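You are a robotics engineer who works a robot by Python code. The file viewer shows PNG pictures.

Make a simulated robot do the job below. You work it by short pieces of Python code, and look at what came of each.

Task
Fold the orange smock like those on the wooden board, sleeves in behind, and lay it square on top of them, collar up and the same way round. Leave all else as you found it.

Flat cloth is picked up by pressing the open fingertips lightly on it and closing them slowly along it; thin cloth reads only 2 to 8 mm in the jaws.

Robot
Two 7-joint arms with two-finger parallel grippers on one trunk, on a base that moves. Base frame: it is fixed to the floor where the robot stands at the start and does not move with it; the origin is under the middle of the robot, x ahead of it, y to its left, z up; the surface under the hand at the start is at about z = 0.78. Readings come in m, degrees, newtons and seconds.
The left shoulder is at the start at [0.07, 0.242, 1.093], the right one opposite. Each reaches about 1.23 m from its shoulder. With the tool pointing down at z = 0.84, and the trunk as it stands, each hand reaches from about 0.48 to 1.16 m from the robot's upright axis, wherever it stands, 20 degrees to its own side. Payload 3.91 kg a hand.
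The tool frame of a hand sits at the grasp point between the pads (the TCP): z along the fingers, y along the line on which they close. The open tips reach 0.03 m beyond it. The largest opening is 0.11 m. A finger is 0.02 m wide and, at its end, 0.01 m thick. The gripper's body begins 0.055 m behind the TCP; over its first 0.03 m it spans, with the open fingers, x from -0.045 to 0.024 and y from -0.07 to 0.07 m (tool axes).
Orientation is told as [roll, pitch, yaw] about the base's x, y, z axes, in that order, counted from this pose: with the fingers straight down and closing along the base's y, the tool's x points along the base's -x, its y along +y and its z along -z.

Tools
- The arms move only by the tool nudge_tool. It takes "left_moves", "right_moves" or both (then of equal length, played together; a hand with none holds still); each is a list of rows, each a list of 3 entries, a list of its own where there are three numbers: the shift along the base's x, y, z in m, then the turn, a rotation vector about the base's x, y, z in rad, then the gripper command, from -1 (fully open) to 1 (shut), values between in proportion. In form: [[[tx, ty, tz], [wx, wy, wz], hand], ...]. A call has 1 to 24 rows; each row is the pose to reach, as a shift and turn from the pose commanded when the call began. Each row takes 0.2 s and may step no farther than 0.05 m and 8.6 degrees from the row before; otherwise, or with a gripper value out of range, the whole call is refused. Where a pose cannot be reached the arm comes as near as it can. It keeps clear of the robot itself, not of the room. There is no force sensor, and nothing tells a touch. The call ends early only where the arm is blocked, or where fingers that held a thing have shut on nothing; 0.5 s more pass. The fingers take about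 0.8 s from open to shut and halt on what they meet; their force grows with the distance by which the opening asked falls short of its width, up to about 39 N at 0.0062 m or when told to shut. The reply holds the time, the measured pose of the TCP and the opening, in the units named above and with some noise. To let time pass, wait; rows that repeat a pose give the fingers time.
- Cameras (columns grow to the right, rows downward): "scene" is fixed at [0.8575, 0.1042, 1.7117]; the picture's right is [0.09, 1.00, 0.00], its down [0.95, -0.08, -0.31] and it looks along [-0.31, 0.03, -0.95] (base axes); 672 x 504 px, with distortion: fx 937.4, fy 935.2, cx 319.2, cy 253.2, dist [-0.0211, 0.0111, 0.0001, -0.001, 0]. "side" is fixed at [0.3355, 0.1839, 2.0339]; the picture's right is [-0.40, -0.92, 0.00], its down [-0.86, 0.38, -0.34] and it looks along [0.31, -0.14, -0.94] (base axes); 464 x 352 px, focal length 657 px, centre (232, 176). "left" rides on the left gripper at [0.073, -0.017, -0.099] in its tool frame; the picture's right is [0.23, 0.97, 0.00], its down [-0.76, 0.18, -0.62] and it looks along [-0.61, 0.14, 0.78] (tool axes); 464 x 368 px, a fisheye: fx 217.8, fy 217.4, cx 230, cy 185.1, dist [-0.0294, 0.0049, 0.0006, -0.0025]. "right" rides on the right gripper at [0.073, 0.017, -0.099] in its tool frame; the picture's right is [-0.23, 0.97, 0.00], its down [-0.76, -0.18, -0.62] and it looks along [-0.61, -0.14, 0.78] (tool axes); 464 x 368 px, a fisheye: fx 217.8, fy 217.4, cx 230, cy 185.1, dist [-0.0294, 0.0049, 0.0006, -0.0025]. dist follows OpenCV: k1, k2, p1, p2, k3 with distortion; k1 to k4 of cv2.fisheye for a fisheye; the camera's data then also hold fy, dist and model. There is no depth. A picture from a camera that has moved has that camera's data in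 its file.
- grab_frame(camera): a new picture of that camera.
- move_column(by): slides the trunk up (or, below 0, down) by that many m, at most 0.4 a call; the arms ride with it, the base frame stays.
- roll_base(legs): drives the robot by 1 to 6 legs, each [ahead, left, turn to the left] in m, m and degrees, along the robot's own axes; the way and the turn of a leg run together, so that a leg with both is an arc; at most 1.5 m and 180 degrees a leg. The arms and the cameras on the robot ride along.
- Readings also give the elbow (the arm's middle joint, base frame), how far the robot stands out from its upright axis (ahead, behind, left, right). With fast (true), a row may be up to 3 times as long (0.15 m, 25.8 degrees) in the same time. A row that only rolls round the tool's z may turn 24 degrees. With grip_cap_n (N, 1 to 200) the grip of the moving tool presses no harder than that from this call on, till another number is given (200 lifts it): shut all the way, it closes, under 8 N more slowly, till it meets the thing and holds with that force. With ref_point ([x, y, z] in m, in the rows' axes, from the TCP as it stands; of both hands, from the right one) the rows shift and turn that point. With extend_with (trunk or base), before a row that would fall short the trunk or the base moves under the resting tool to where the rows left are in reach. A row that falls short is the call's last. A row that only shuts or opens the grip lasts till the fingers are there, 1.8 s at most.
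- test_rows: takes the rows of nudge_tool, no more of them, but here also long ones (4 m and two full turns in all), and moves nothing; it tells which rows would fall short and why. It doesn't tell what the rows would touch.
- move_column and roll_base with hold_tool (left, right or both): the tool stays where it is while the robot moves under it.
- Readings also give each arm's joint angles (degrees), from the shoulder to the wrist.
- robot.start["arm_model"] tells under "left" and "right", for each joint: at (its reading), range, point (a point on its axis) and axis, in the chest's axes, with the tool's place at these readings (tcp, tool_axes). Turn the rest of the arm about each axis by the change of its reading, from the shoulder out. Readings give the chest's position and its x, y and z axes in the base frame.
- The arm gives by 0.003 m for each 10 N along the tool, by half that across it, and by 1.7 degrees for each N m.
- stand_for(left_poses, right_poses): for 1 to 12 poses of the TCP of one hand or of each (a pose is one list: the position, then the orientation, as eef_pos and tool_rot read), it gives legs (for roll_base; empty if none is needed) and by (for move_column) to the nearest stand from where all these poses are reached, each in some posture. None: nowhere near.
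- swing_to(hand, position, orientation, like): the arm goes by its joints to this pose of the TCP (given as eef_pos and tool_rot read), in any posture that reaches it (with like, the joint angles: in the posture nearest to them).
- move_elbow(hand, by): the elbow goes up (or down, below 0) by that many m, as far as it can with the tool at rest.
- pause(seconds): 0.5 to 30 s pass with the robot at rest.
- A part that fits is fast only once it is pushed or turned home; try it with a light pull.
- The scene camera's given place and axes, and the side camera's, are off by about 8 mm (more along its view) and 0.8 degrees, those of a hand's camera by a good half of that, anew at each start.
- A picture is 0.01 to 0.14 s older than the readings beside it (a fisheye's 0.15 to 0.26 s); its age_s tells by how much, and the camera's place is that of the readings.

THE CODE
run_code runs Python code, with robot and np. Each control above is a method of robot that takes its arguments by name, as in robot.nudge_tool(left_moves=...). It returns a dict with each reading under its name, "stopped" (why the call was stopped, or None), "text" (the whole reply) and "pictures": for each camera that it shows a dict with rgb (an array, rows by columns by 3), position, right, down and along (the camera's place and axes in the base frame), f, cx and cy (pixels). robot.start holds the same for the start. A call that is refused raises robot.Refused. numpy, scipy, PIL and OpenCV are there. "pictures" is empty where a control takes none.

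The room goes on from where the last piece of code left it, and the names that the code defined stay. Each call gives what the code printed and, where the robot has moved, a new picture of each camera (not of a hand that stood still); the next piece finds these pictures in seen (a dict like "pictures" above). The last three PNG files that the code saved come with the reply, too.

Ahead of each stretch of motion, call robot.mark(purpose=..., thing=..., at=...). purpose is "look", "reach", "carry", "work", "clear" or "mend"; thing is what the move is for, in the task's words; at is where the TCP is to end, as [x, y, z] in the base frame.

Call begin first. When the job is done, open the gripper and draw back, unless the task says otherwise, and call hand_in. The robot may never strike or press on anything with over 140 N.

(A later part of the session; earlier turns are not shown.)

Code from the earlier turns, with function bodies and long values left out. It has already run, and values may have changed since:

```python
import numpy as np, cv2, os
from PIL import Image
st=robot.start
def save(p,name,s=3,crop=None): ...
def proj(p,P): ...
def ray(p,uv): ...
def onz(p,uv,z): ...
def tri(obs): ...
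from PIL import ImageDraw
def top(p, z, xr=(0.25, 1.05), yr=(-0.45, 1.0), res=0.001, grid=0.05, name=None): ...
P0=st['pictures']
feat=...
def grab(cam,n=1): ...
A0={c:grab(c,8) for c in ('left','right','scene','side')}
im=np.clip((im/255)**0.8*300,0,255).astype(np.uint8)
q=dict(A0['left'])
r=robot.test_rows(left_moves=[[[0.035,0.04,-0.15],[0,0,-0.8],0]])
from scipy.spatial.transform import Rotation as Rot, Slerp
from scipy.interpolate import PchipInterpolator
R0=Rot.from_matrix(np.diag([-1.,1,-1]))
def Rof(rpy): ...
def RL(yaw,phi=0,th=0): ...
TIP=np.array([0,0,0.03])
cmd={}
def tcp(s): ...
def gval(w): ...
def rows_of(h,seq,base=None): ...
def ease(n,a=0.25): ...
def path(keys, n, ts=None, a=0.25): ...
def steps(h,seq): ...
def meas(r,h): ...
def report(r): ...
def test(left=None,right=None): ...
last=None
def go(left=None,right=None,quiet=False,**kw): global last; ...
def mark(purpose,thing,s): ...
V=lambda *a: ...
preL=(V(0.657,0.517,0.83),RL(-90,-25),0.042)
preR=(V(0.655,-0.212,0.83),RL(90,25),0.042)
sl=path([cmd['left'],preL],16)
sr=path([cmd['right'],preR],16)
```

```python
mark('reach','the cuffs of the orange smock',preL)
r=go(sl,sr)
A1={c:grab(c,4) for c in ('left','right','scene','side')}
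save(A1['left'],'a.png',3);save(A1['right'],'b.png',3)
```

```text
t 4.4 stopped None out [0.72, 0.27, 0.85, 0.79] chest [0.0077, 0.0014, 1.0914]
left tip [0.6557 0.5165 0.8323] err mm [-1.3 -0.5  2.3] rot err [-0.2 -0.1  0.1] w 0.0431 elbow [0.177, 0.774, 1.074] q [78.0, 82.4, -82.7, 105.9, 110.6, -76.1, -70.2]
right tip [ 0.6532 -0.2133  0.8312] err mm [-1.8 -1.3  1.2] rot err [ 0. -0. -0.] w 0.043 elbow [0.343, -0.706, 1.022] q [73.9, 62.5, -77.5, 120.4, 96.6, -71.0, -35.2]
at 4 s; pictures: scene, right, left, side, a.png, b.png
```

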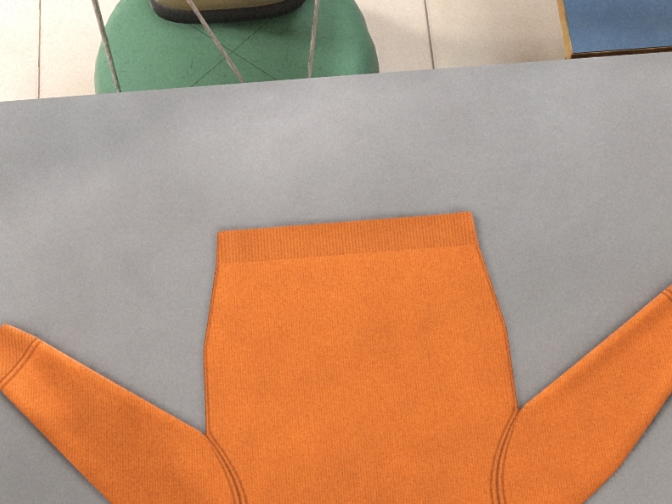

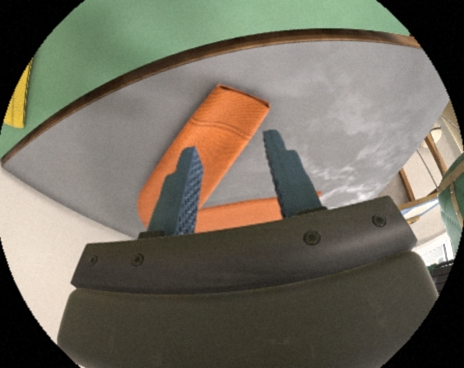

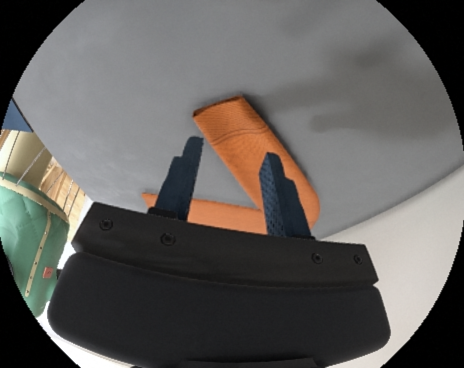

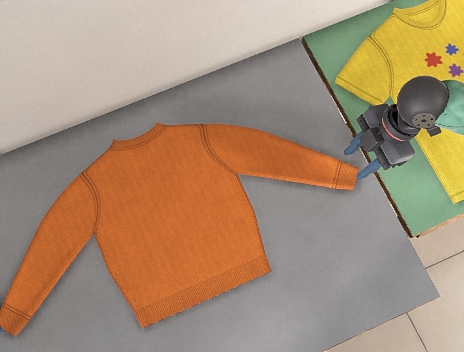

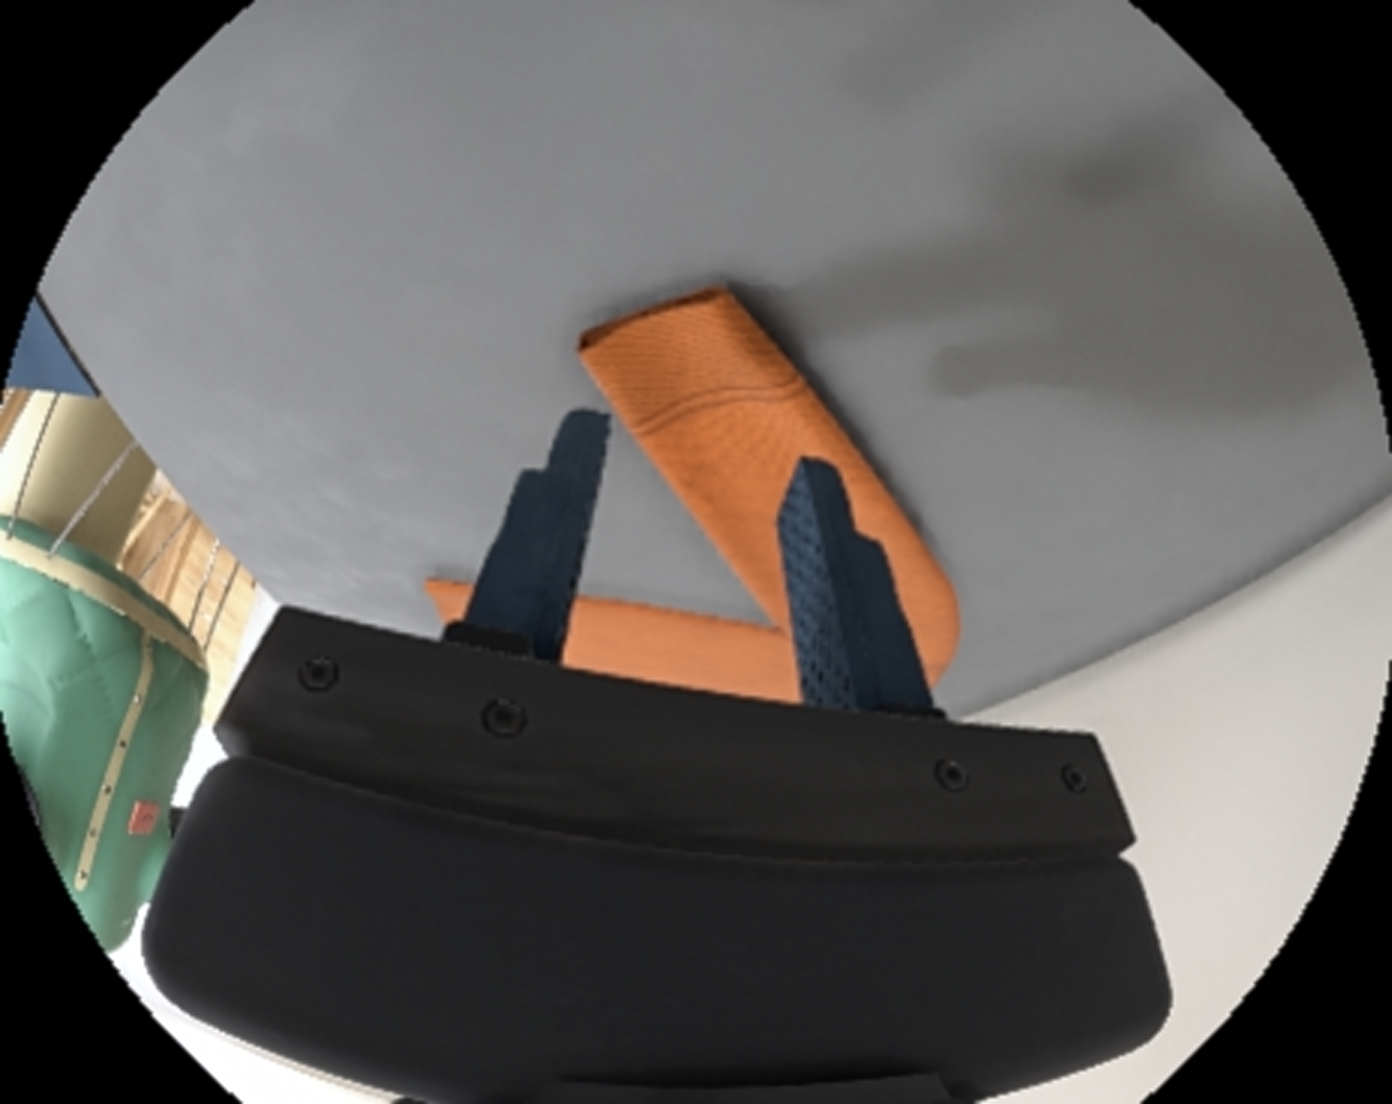

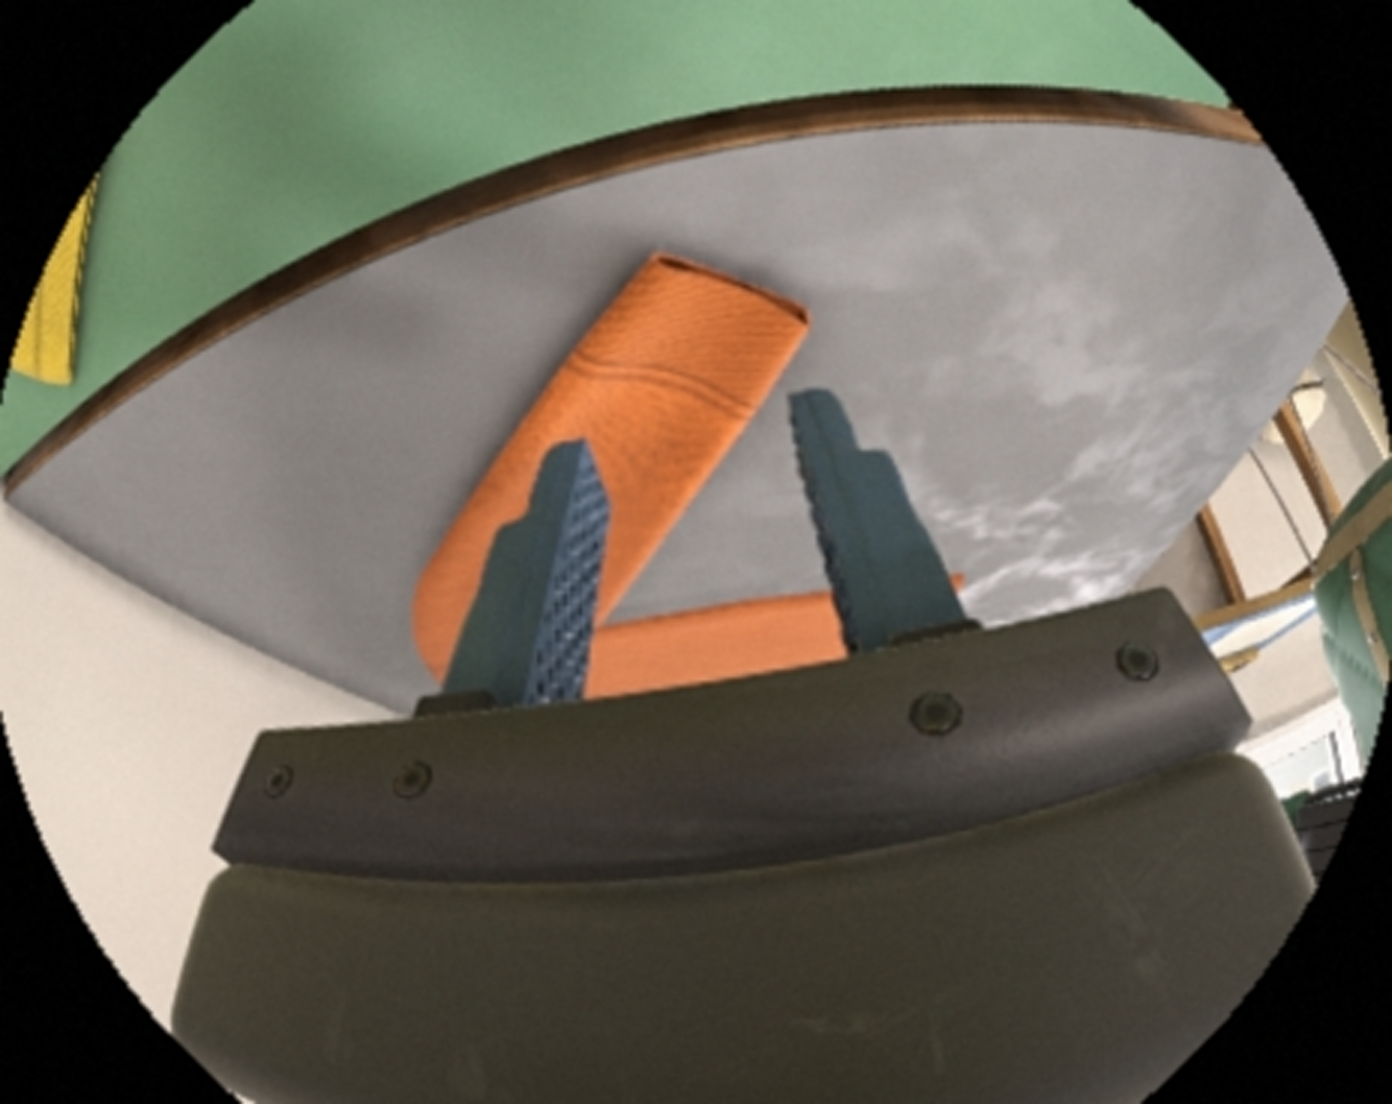

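```python
obs=[ # name, set, cam, uv
('hemR',A0,'scene',(218,231.5)),('hemR',A1,'side',(271.5,271)),('hemR',A1,'right',(321,191)),
('hemL',A0,'scene',(471.5,211.5)),('hemL',A1,'side',(143,327.5)),('hemL',A0,'left',(119.5,29)),('hemL',A1,'left',(141.5,192.5)),
('pitR',A0,'scene',(206.5,434)),('pitR',A1,'side',(238,174)),
('pitL',A0,'scene',(518,410)),('pitL',A1,'side',(94,234)),('pitL',A1,'left',(260,209)),
('cRi',A0,'scene',(3.5,324.5)),('cRi',A0,'side',(353.5,190)),('cRi',A1,'right',(269,106)),
('cRo',A0,'side',(358.5,168)),('cRo',A1,'right',(219,84)),
('cLi',A1,'side',(16,336)),('cLi',A0,'left',(260,104.5)),('cLi',A1,'left',(193,114)),
('cLo',A0,'left',(272,131)),('cLo',A1,'left',(241,95)),
('colR',A1,'side',(157.5,122)),('colR',A0,'right',(409,107)),('colR',A0,'left',(63,199)),
('colL',A1,'side',(113.5,139)),('colL',A0,'right',(439.5,107)),
('shR',A1,'side',(202,124)),('shR',A0,'right',(375,83.5)),
]
def sheet(obs,name,h=9,s=10,cols=7):
    tiles=[]
    for n,A,c,uv in obs:
        M=np.array([[s,0,h*s-uv[0]*s],[0,s,h*s-uv[1]*s]],float)
        t=cv2.warpAffine(A[c]['rgb'],M,(2*h*s,2*h*s),flags=cv2.INTER_CUBIC)
        cv2.drawMarker(t,(h*s,h*s),(0,255,255),cv2.MARKER_CROSS,10,1)
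        cv2.putText(t,'%d %s %s'%(len(tiles),n,c),(2,12),0,0.45,(255,255,255),1); tiles.append(t)
    while len(tiles)%cols: tiles.append(np.zeros_like(tiles[0]))
    Image.fromarray(np.vstack([np.hstack(tiles[i:i+cols]) for i in range(0,len(tiles),cols)])).save(name)
sheet(obs,'a.png')
for h,nm in (('left','b.png'),('right','c.png')):
    p,R=meas(last,h); w=last[h+'_grip_width']
    pts=np.array([p+R.apply([sx*0.01,sy*(w/2+t),dz]) for sx in(-1,1) for sy in(-1,1) for t in (0,0.01) for dz in (0,)])
    uv=proj(A1[h],pts); s=8; x0,y0=150,110
    im=cv2.resize(np.clip((A1[h]['rgb']/255.)**0.6*255,0,255).astype(np.uint8)[y0:y0+110,x0:x0+170],None,fx=s,fy=s,interpolation=cv2.INTER_CUBIC)
    for u in uv: cv2.drawMarker(im,(int((u[0]-x0+.5)*s),int((u[1]-y0+.5)*s)),(255,0,0),cv2.MARKER_CROSS,10,1)
    Image.fromarray(im).save(nm)
```

```text
at 4 s; pictures: a.png, b.png, c.png
```

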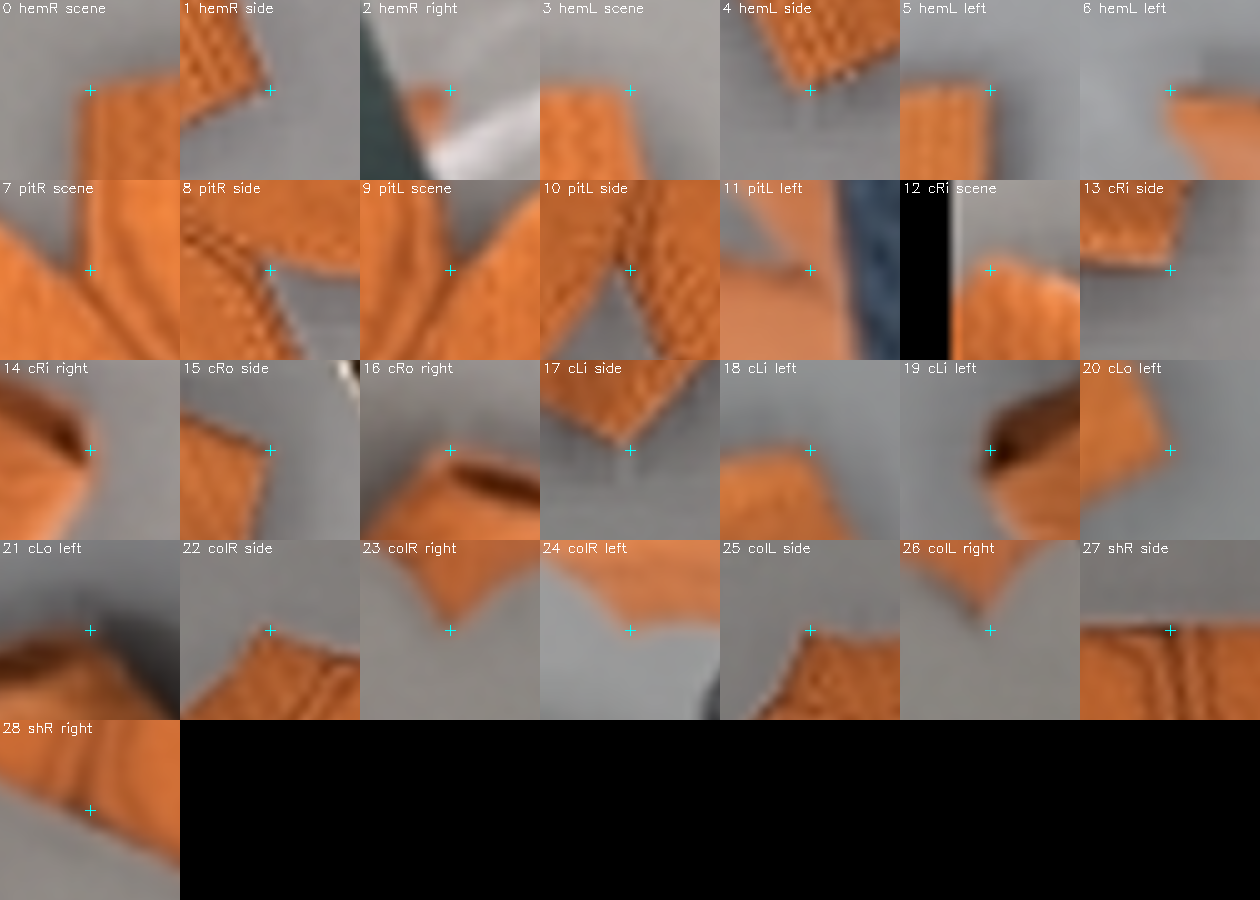

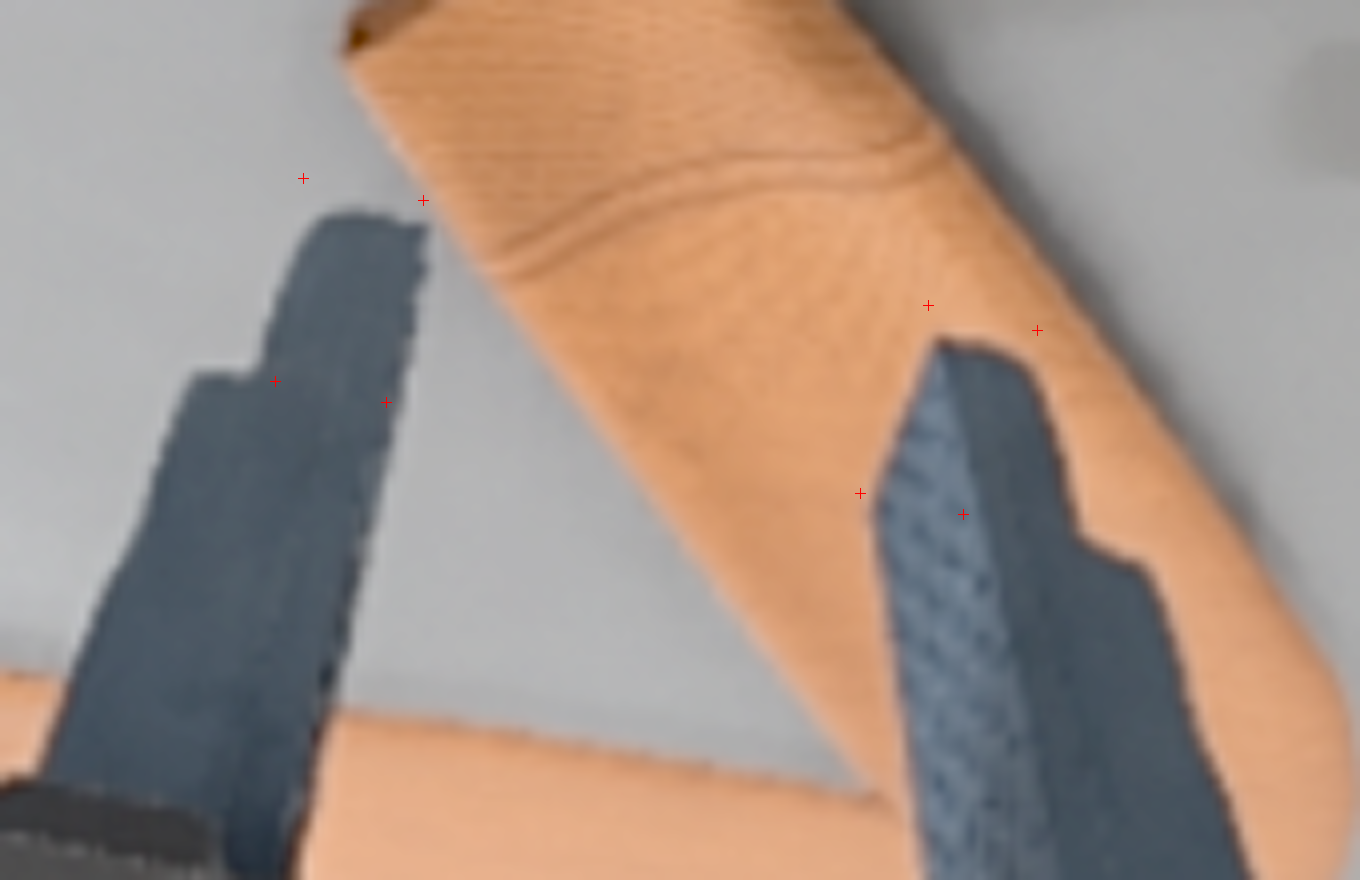

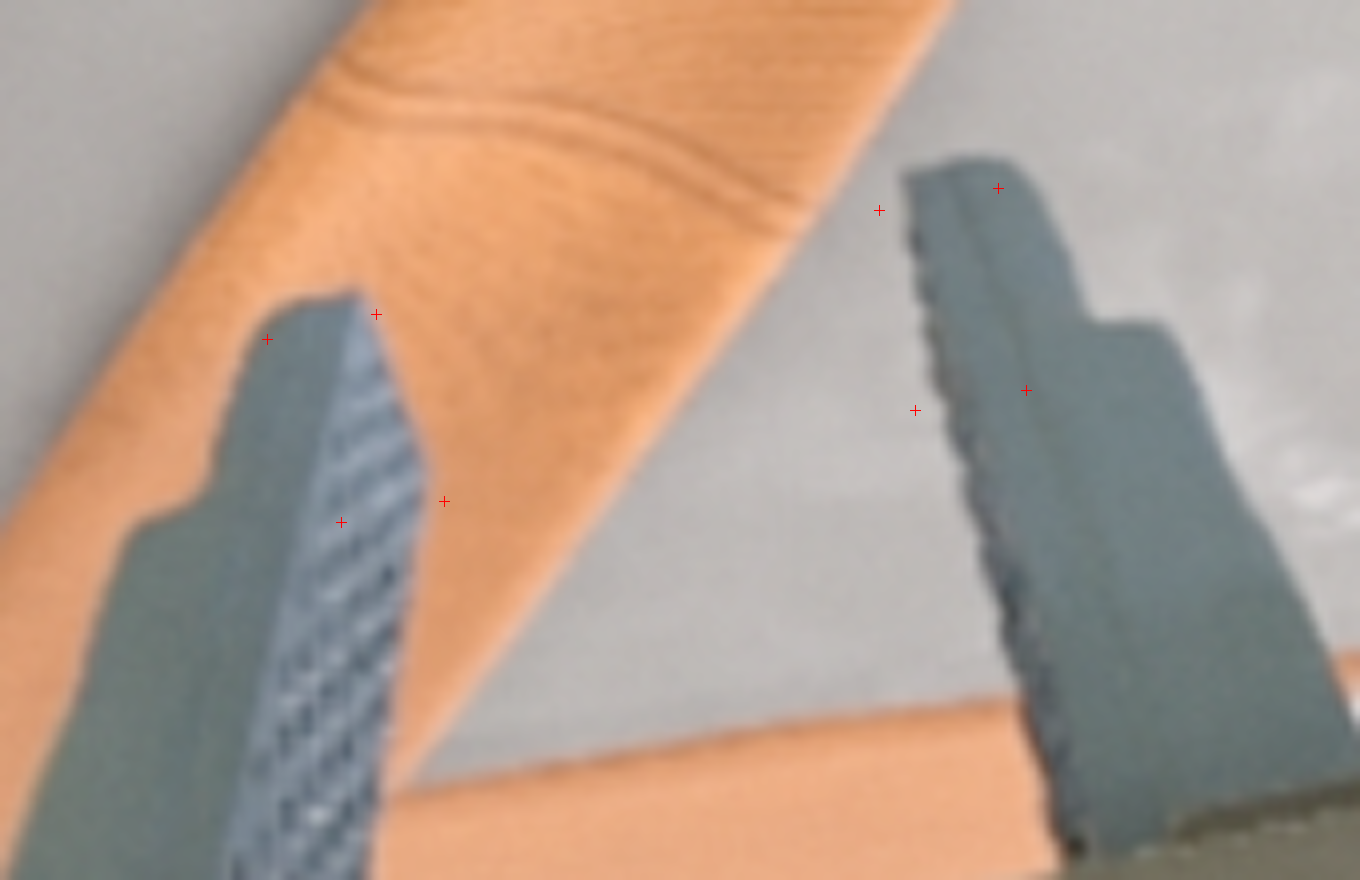

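```python
from scipy.optimize import least_squares
adj={0:(-.8,-.1),1:(-.3,-.4),2:(-.2,0),3:(-.2,-.4),4:(-.6,.2),5:(-.2,-.3),6:(-.2,.2),7:(-1,-.2),8:(-1.2,-1),9:(.6,.2),10:(-1.1,-1),11:(-.3,.2),12:(.4,-1.3),13:(-.4,-.4),14:(.2,0),15:(-.2,.1),16:(-.2,0),17:(-.8,-.1),18:(-.2,-.1),19:(-.6,0),20:(-.5,-.2),21:(0,-.6),22:(-.5,-.1),23:(0,0),24:(-.3,.3),25:(-.2,.2),26:(-.7,-.7),27:(.6,-.4),28:(-1.2,-.6)}
ob2=[(n,A,c,np.array(uv)+adj[i]) for i,(n,A,c,uv) in enumerate(obs)]
names=sorted({o[0] for o in ob2}); cams=['scene','side','left','right']
def corr(p,d):
    B=np.stack([p['right'],p['down'],p['along']],1); U,_,Vt=np.linalg.svd(B); B=U@Vt
    q=dict(p); q['position']=p['position']+B@d[:3]; B2=B@Rot.from_rotvec(d[3:]).as_matrix()
    q['right'],q['down'],q['along']=B2.T; return q
fing=[]
for r_,A,h,L in ((last,A1,'left',[(1,-1,(203.25,138)),(1,1,(267,151.75)),(-1,1,(259,172.6))]),(last,A1,'right',[(1,-1,(194.25,145.5)),(-1,-1,(203.25,168.5)),(1,1,(262.4,131.5))]),
    (st,A0,'left',[(1,-1,(155.8,129.2)),(-1,-1,(154.5,150.2)),(1,1,(308.2,161.5)),(-1,1,(297.8,181.2))]),(st,A0,'right',[(1,-1,(150.5,156.8)),(-1,-1,(160.8,178.2)),(1,1,(312.2,122.5)),(-1,1,(312.5,145.2))])):
    p,R=meas(r_,h); w=r_[h+'_grip_width']
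    for sx,sy,uv in L: fing.append((A,h,p+R.apply([sx*0.0095,sy*w/2,0]),np.array(uv)))
X0=np.array([onz([o for o in ob2 if o[0]==n][0][1][[o for o in ob2 if o[0]==n][0][2]],[o for o in ob2 if o[0]==n][0][3],0.783) for n in names])
def resid(x):
    D=x[:24].reshape(4,6); z=x[24]; X=x[25:].reshape(-1,3); out=[]
    for n,A,c,uv in ob2: out+=list((proj(corr(A[c],D[cams.index(c)]),X[names.index(n)][None])[0]-uv)/(0.6 if c in('side','scene') else 1.0))
    for A,h,P,uv in fing: out+=list((proj(corr(A[h],D[cams.index(h)]),P[None])[0]-uv)/1.2)
    for i in range(4):
        s=1 if i<2 else .55; out+=list(D[i,:3]/(0.007*s))+list(D[i,3:]/(np.radians(0.6)*s))
    out+=list((X[:,2]-z)/0.0015); return np.array(out)
S=least_squares(resid,np.r_[np.zeros(24),0.783,X0.ravel()],x_scale=0.01)
CAL={c:S.x[6*i:6*i+6] for i,c in enumerate(cams)}
cov=np.linalg.inv(S.jac.T@S.jac)
print('z',S.x[24],np.sqrt(cov[24,24]),'rms',np.sqrt(np.mean(S.fun**2)),np.abs(S.fun).max())
for c in cams: print(c,(CAL[c][:3]*1000).round(1),np.degrees(CAL[c][3:]).round(2))
F=dict(zip(names,S.x[25:].reshape(-1,3)))
for n in names: print(n,F[n].round(4))
def G(c,n=3): return corr(grab(c,n),CAL[c])
top(corr(A1['side'],CAL['side']),S.x[24],xr=(0.45,1.0),yr=(-0.3,0.6),res=0.0007,name='a.png')
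top(corr(A1['left'],CAL['left']),S.x[24],xr=(0.58,0.74),yr=(0.42,0.58),res=0.00025,grid=0.01,name='b.png')
top(corr(A1['right'],CAL['right']),S.x[24],xr=(0.58,0.74),yr=(-0.28,-0.12),res=0.00025,grid=0.01,name='c.png');
```

```text
z 0.7838809623995802 0.0010149009879569404 rms 0.6103211524751633 2.426020607076301
scene [-2.8  3.6  4.7] [-0.61 -0.39 -0.43]
side [-2.   2.4  1.4] [-0.    0.02  0.36]
left [ 0.2 -0.8 -2.5] [-0.02 -0.43 -0.49]
right [-1.   1.5  6.1] [0.01 0.33 0.22]
cLi [0.6186 0.5016 0.7861]
cLo [0.654  0.5316 0.7839]
cRi [ 0.6181 -0.2026  0.7848]
cRo [ 0.6533 -0.234   0.7838]
colL [0.9168 0.1967 0.7833]
colR [0.9165 0.1002 0.7829]
hemL [0.5366 0.2825 0.7842]
hemR [0.5367 0.0164 0.7827]
pitL [0.7464 0.3029 0.7832]
pitR [ 0.7448 -0.0046  0.784 ]
shR [0.874  0.0152 0.7838]
at 4 s; pictures: a.png, b.png, c.png
```

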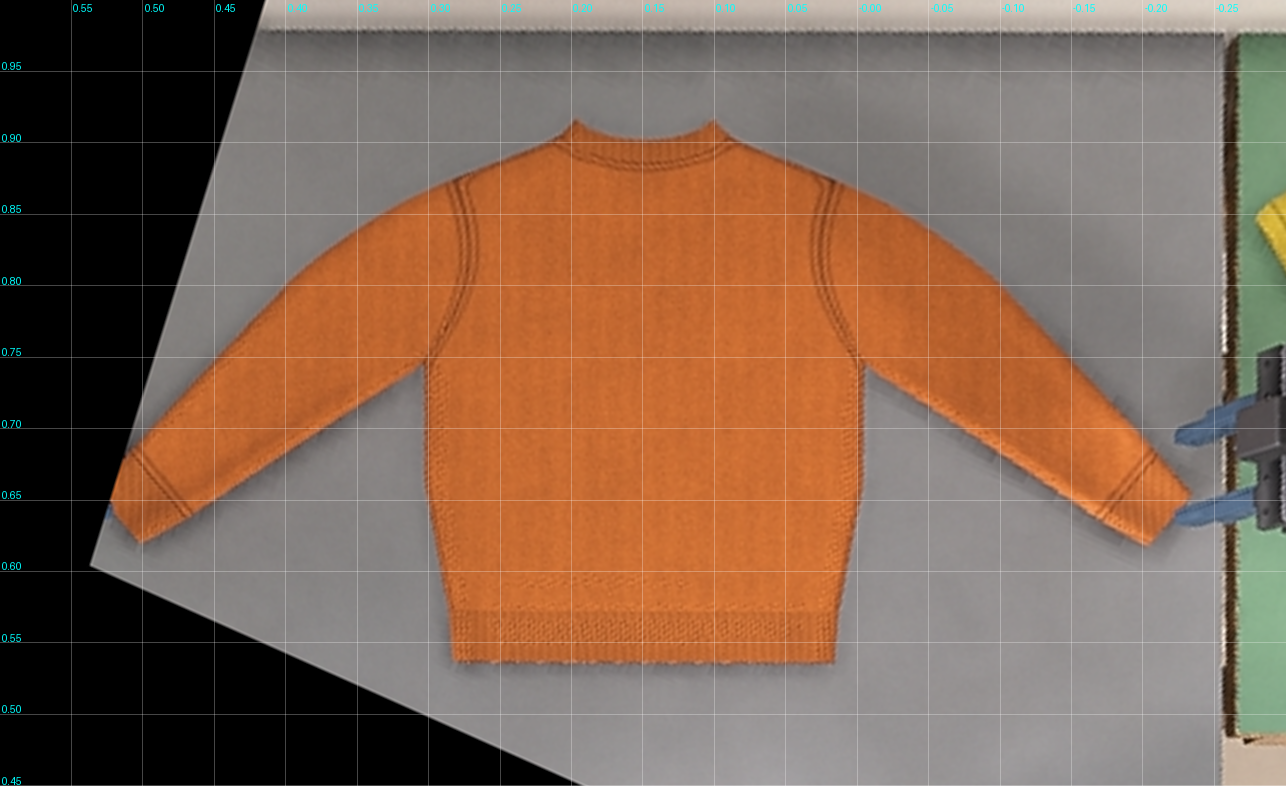

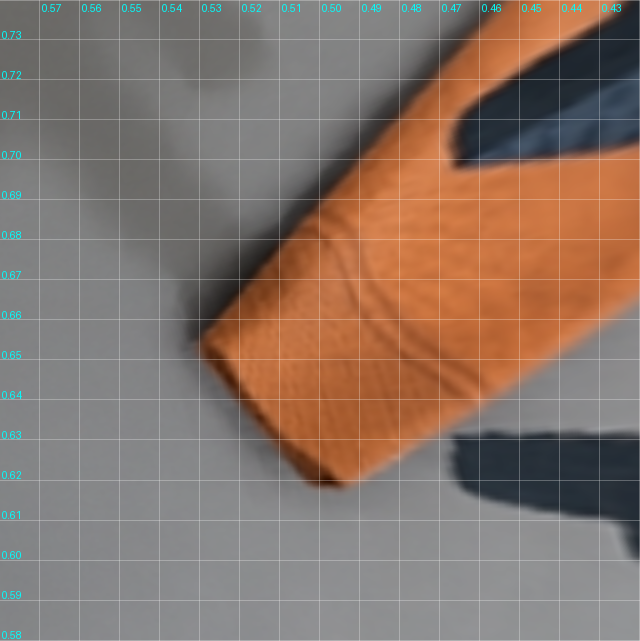

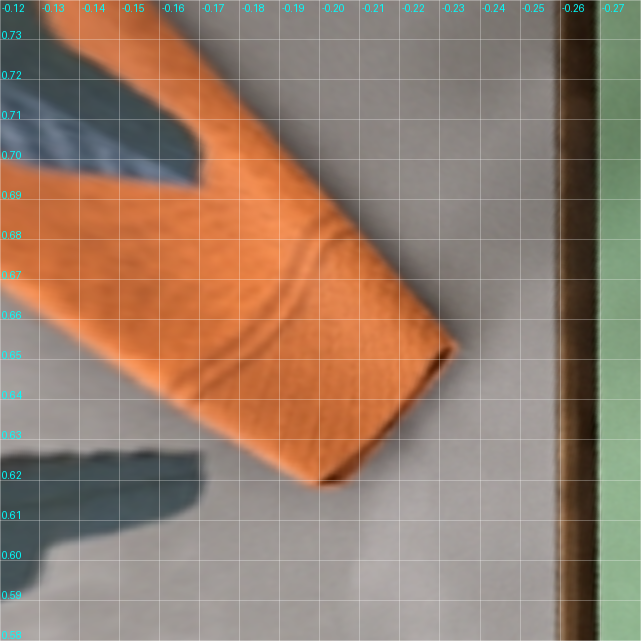

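```python
gL=(V(0.654,0.498,0.783),RL(-90,-25),0.042); gR=(V(0.654,-0.199,0.784),RL(90,25),0.042)
mark('reach','the cuffs of the orange smock',gL)
r=go(path([cmd['left'],gL],6,a=0.45),path([cmd['right'],gR],6,a=0.45))
def hands(s=4,crop=(110,50,350,250),name='a.png'):
    ims=[]
    for h in ('left','right'):
        im=grab(h,3)['rgb'][crop[1]:crop[3],crop[0]:crop[2]]
        ims.append(cv2.resize(np.clip((im/255.)**0.8*255,0,255).astype(np.uint8),None,fx=s,fy=s,interpolation=cv2.INTER_CUBIC))
    Image.fromarray(np.hstack(ims)).save(name)
hands(3.5)
```

```text
t 6.8 stopped None out [0.72, 0.27, 0.85, 0.78] chest [0.0072, 0.0013, 1.0915]
left tip [0.6526 0.4977 0.7865] err mm [-1.4 -0.3  3.5] rot err [-0.1 -0.   0.1] w 0.0414 elbow [0.185, 0.771, 1.065] q [74.6, 81.3, -83.9, 106.9, 108.6, -71.6, -69.7]
right tip [ 0.6529 -0.2005  0.7861] err mm [-1.1 -1.5  2.1] rot err [ 0.   0.4 -0. ] w 0.0424 elbow [0.351, -0.698, 1.006] q [71.8, 61.0, -80.1, 119.5, 93.4, -68.0, -35.0]
at 7 s; pictures: scene, right, left, side, a.png
```

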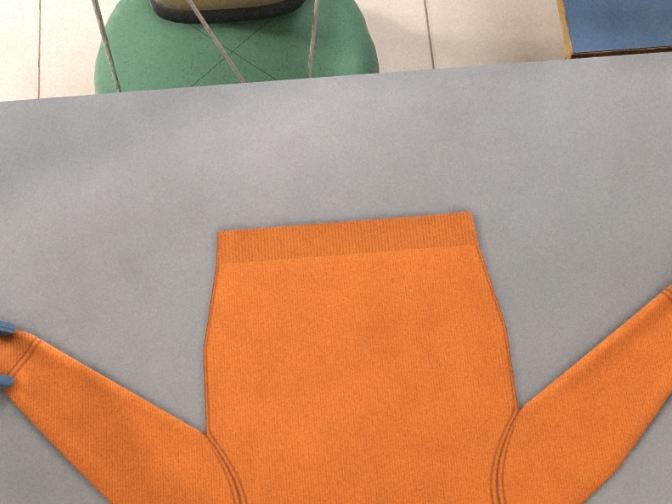

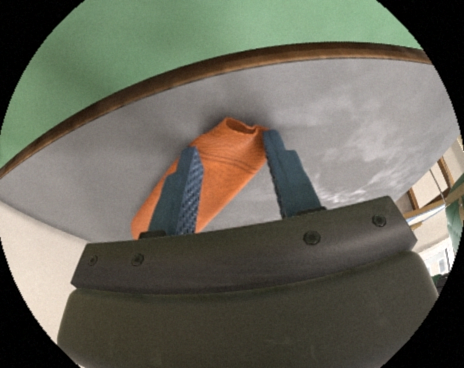

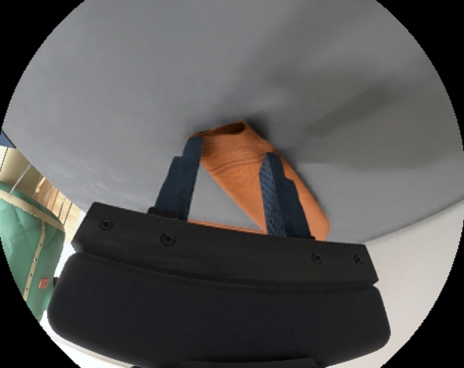

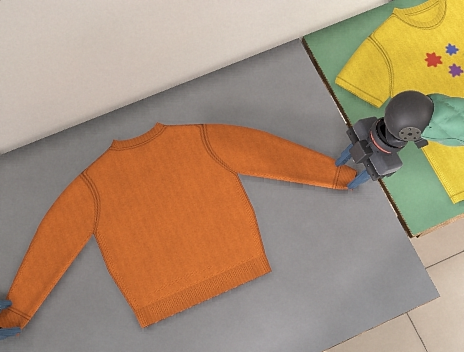

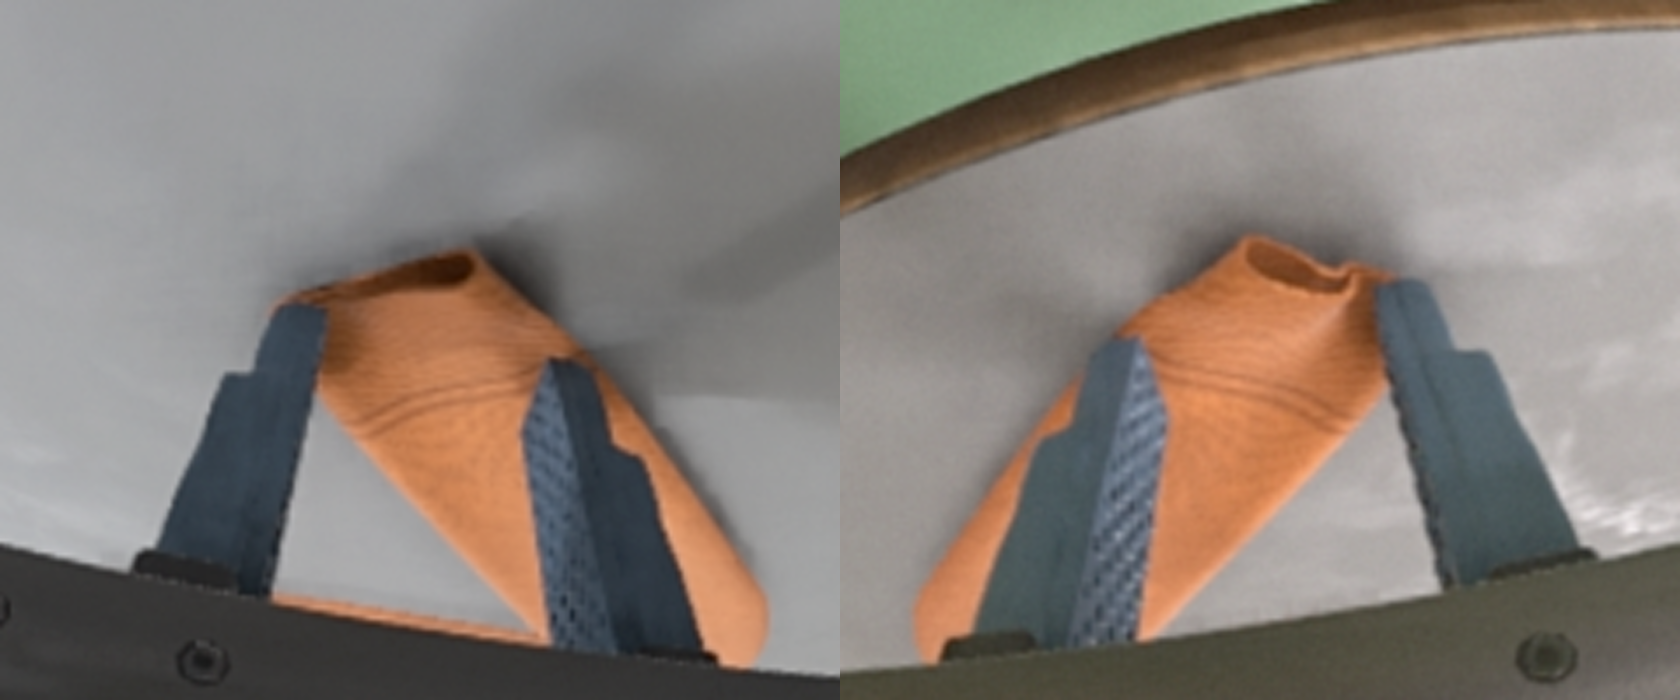

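```python
def closing(h,ws): return [(cmd[h][0],cmd[h][1],w) for w in ws]
mark('work','pinch the cuffs of the orange smock',cmd['left'])
ws=[0.035,0.028,0.021,0.014,0.0]
r=go(closing('left',ws),closing('right',ws))
hands(3.5)
```

```text
t 14.1 stopped None out [0.72, 0.27, 0.85, 0.78] chest [0.0072, 0.0013, 1.0915]
left tip [0.6527 0.4975 0.7866] err mm [-1.3 -0.5  3.6] rot err [-0.4 -0.2  0.2] w 0.0032 elbow [0.184, 0.772, 1.064] q [74.4, 81.4, -83.7, 106.8, 108.8, -71.4, -69.8]
right tip [ 0.6526 -0.2004  0.7864] err mm [-1.4 -1.4  2.4] rot err [-0.2  0.2  0.1] w 0.0032 elbow [0.351, -0.698, 1.006] q [71.8, 61.0, -80.1, 119.7, 93.1, -68.0, -34.9]
at 14 s; pictures: scene, right, left, side, a.png
```

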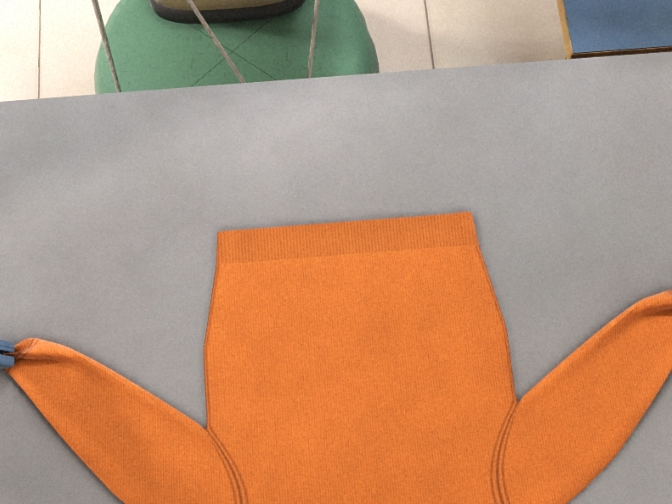

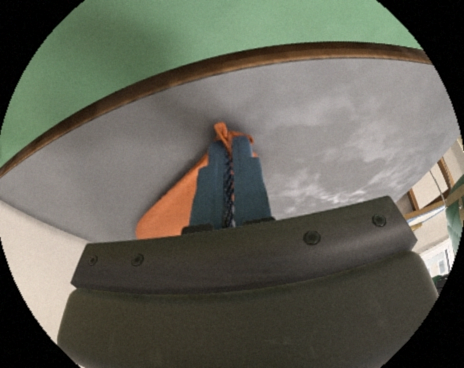

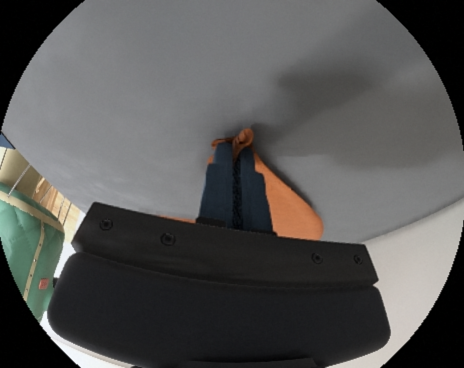

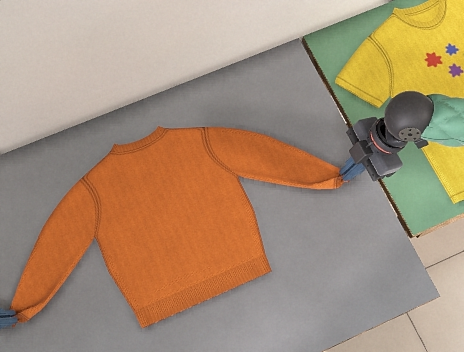

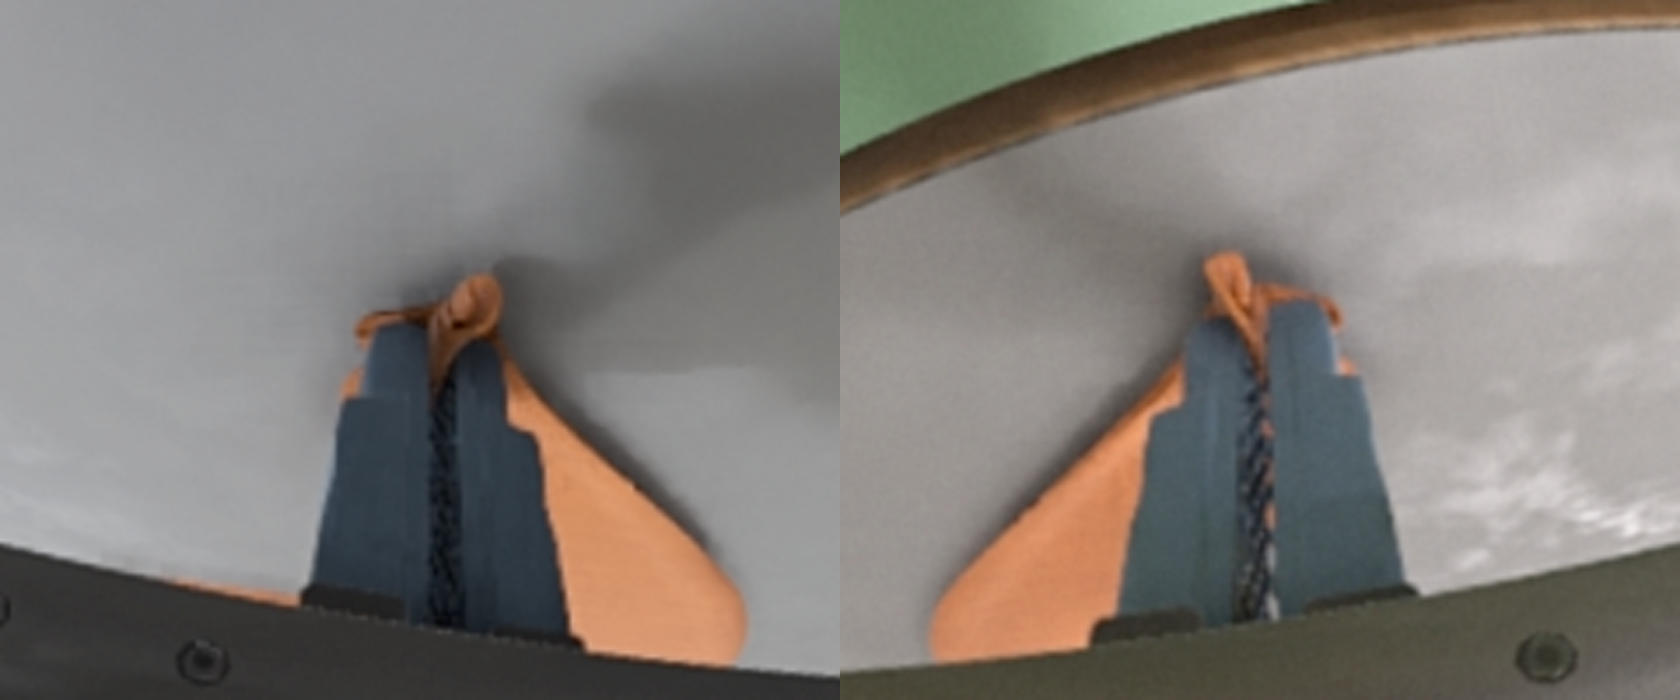

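```python
ZT=0.784
def maps(z=ZT,xr=(0.48,0.98),yr=(-0.25,0.55),res=0.0007):
    global Ms,Mc
    Ms=G('side',5);Mc=G('scene',3)
    top(Ms,z,xr,yr,res,name='a.png'); top(Mc,z,(xr[0],min(xr[1],0.85)),yr,res,name='b.png')
maps()
```

```text
at 14 s; pictures: a.png, b.png
```

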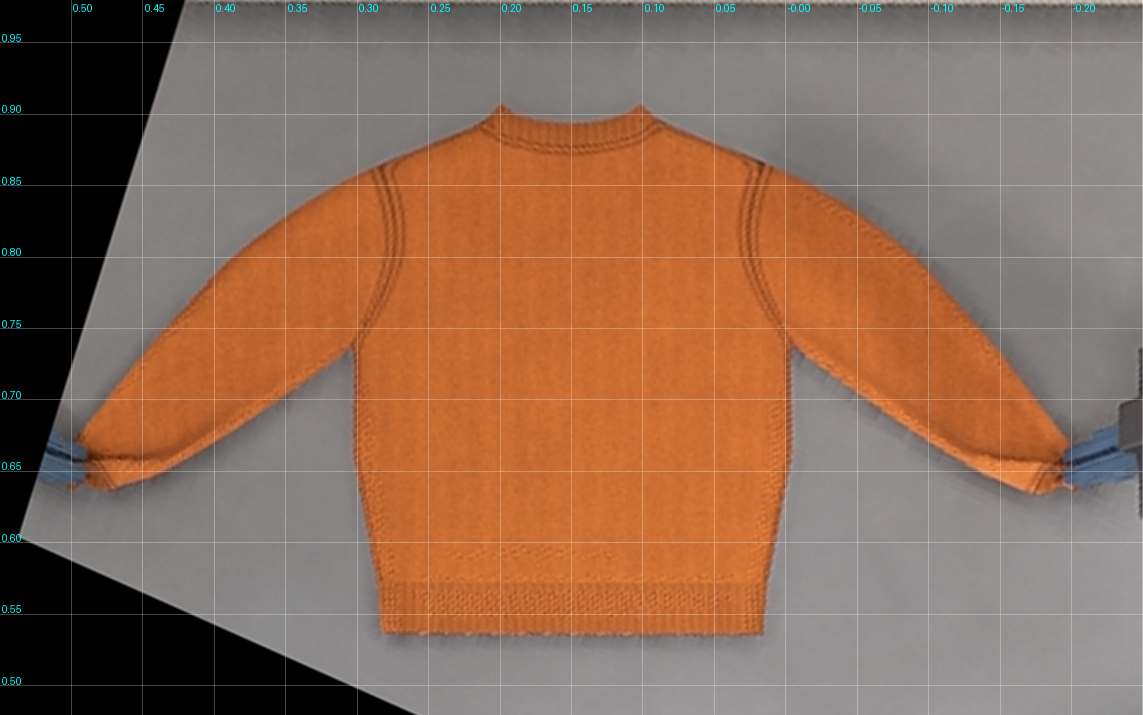

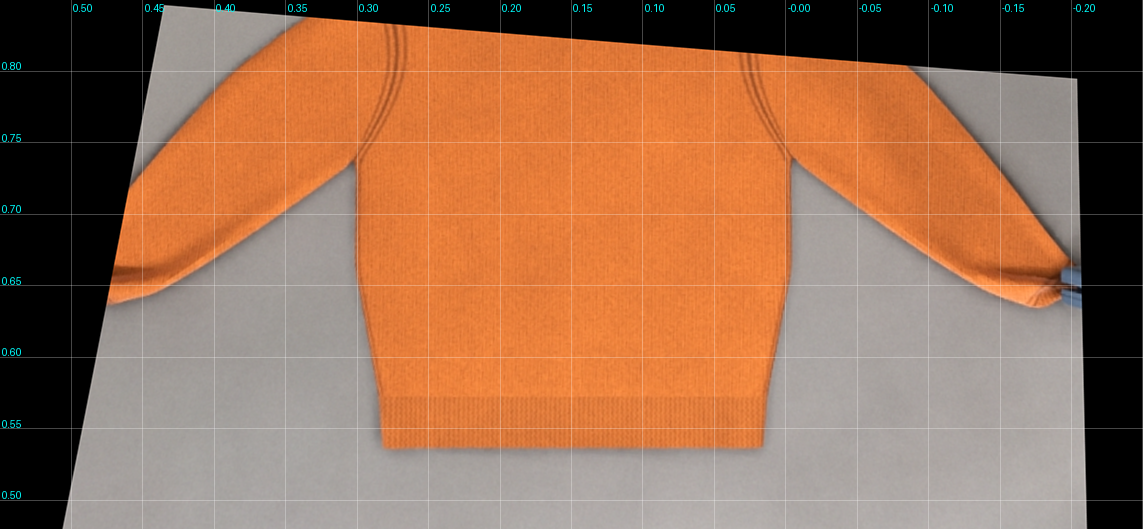

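```python
def arc(s0,p1,H,yaw,phi0,phi1,n,w=0.0,a=0.25,th0=0,th1=0):
    u=ease(n,a); p0=s0[0]; out=[]
    for t in u:
        c=(1-np.cos(np.pi*t))/2; p=p0+(p1-p0)*c; p=p.copy(); p[2]+=H*np.sin(np.pi*t)
        yw=yaw if np.isscalar(yaw) else yaw[0]+(yaw[1]-yaw[0])*t
        out.append((p,RL(yw,phi0+(phi1-phi0)*t,th0+(th1-th0)*t),w))
    return out
sq=arc(cmd['left'],V(0.655,0.125,0.803),0.135,-90,-25,60,20)
print(steps('left',sq),test(left=sq))
mark('work','fold the left sleeve of the orange smock in',sq[-1])
r=go(left=sq)
maps()
```

```text
(np.float64(0.039), np.float64(5.27)) every row is in reach
t 19.1 stopped None out [0.72, 0.27, 0.39, 0.79] chest [0.0099, -0.0031, 1.0919]
left tip [0.6538 0.1241 0.8048] err mm [-1.2 -0.9  1.8] rot err [-0.   0.  -0.2] w 0.0032 elbow [0.585, 0.312, 1.246] q [109.3, 10.3, -132.1, 107.8, 96.3, -108.4, -2.6]
right tip [ 0.653  -0.2012  0.7863] err mm [-1.  -2.2  2.3] rot err [0.2 0.1 0. ] w 0.0032 elbow [0.352, -0.698, 1.007] q [71.8, 61.0, -80.0, 120.0, 92.9, -67.9, -34.6]
at 19 s; pictures: scene, left, side, a.png, b.png
```

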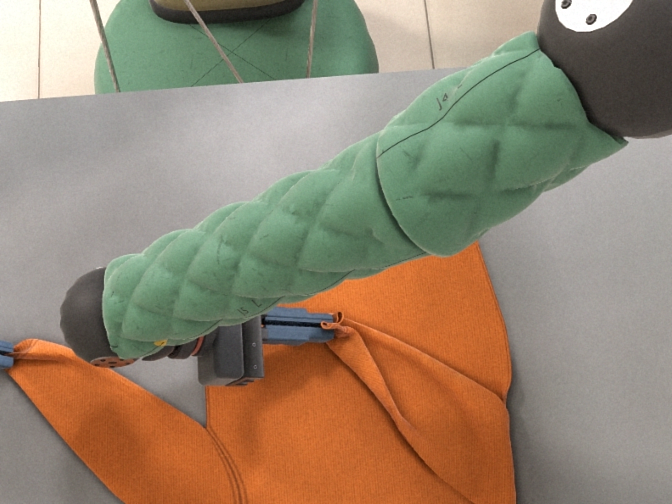

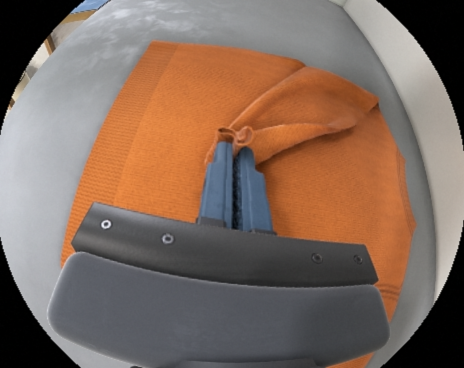

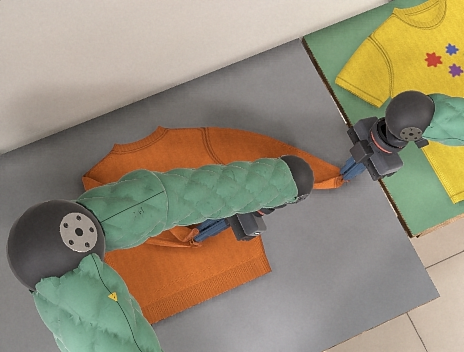

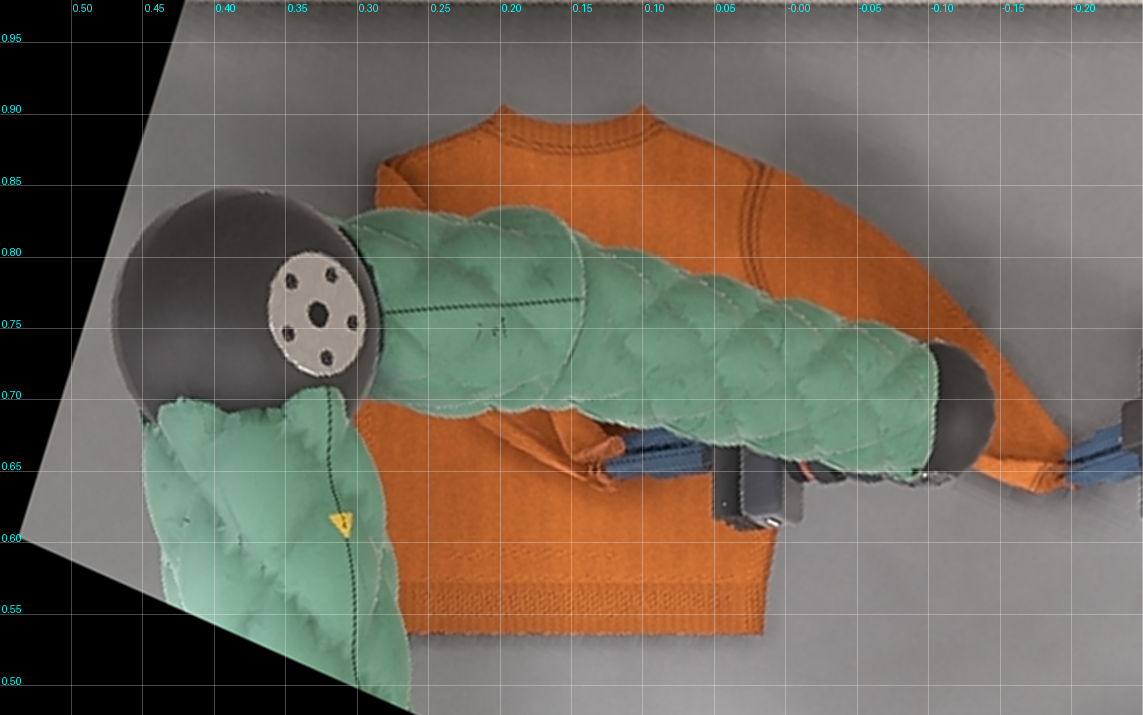

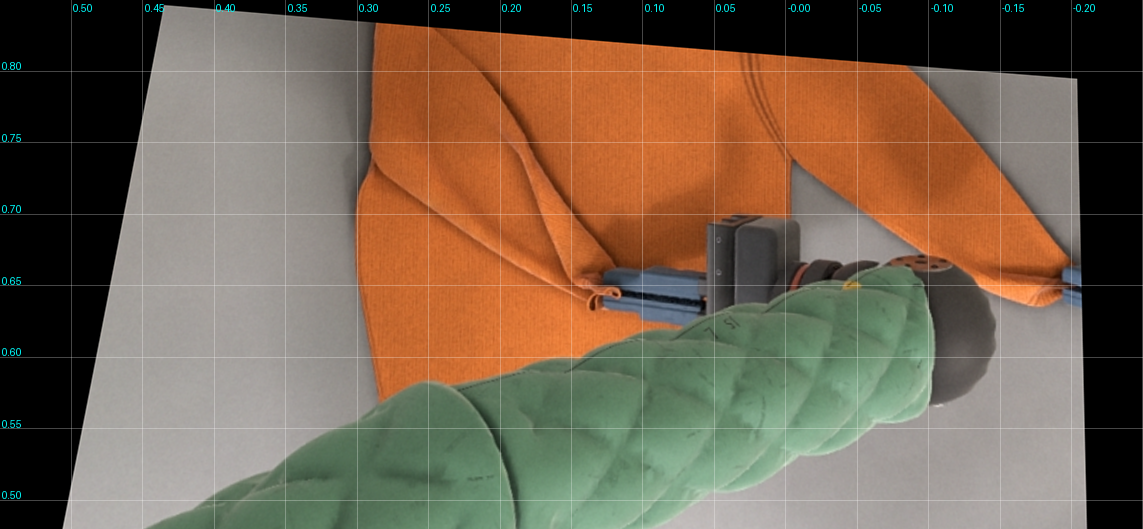

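```python
Ml=G('left',6)
save(Ml,'a.png',6,(190,40,420,190))
save(Ms,'b.png',10,(70,120,180,220))
save(Mc,'c.png',4,(300,280,560,504))
```

```text
at 19 s; pictures: a.png, b.png, c.png
```

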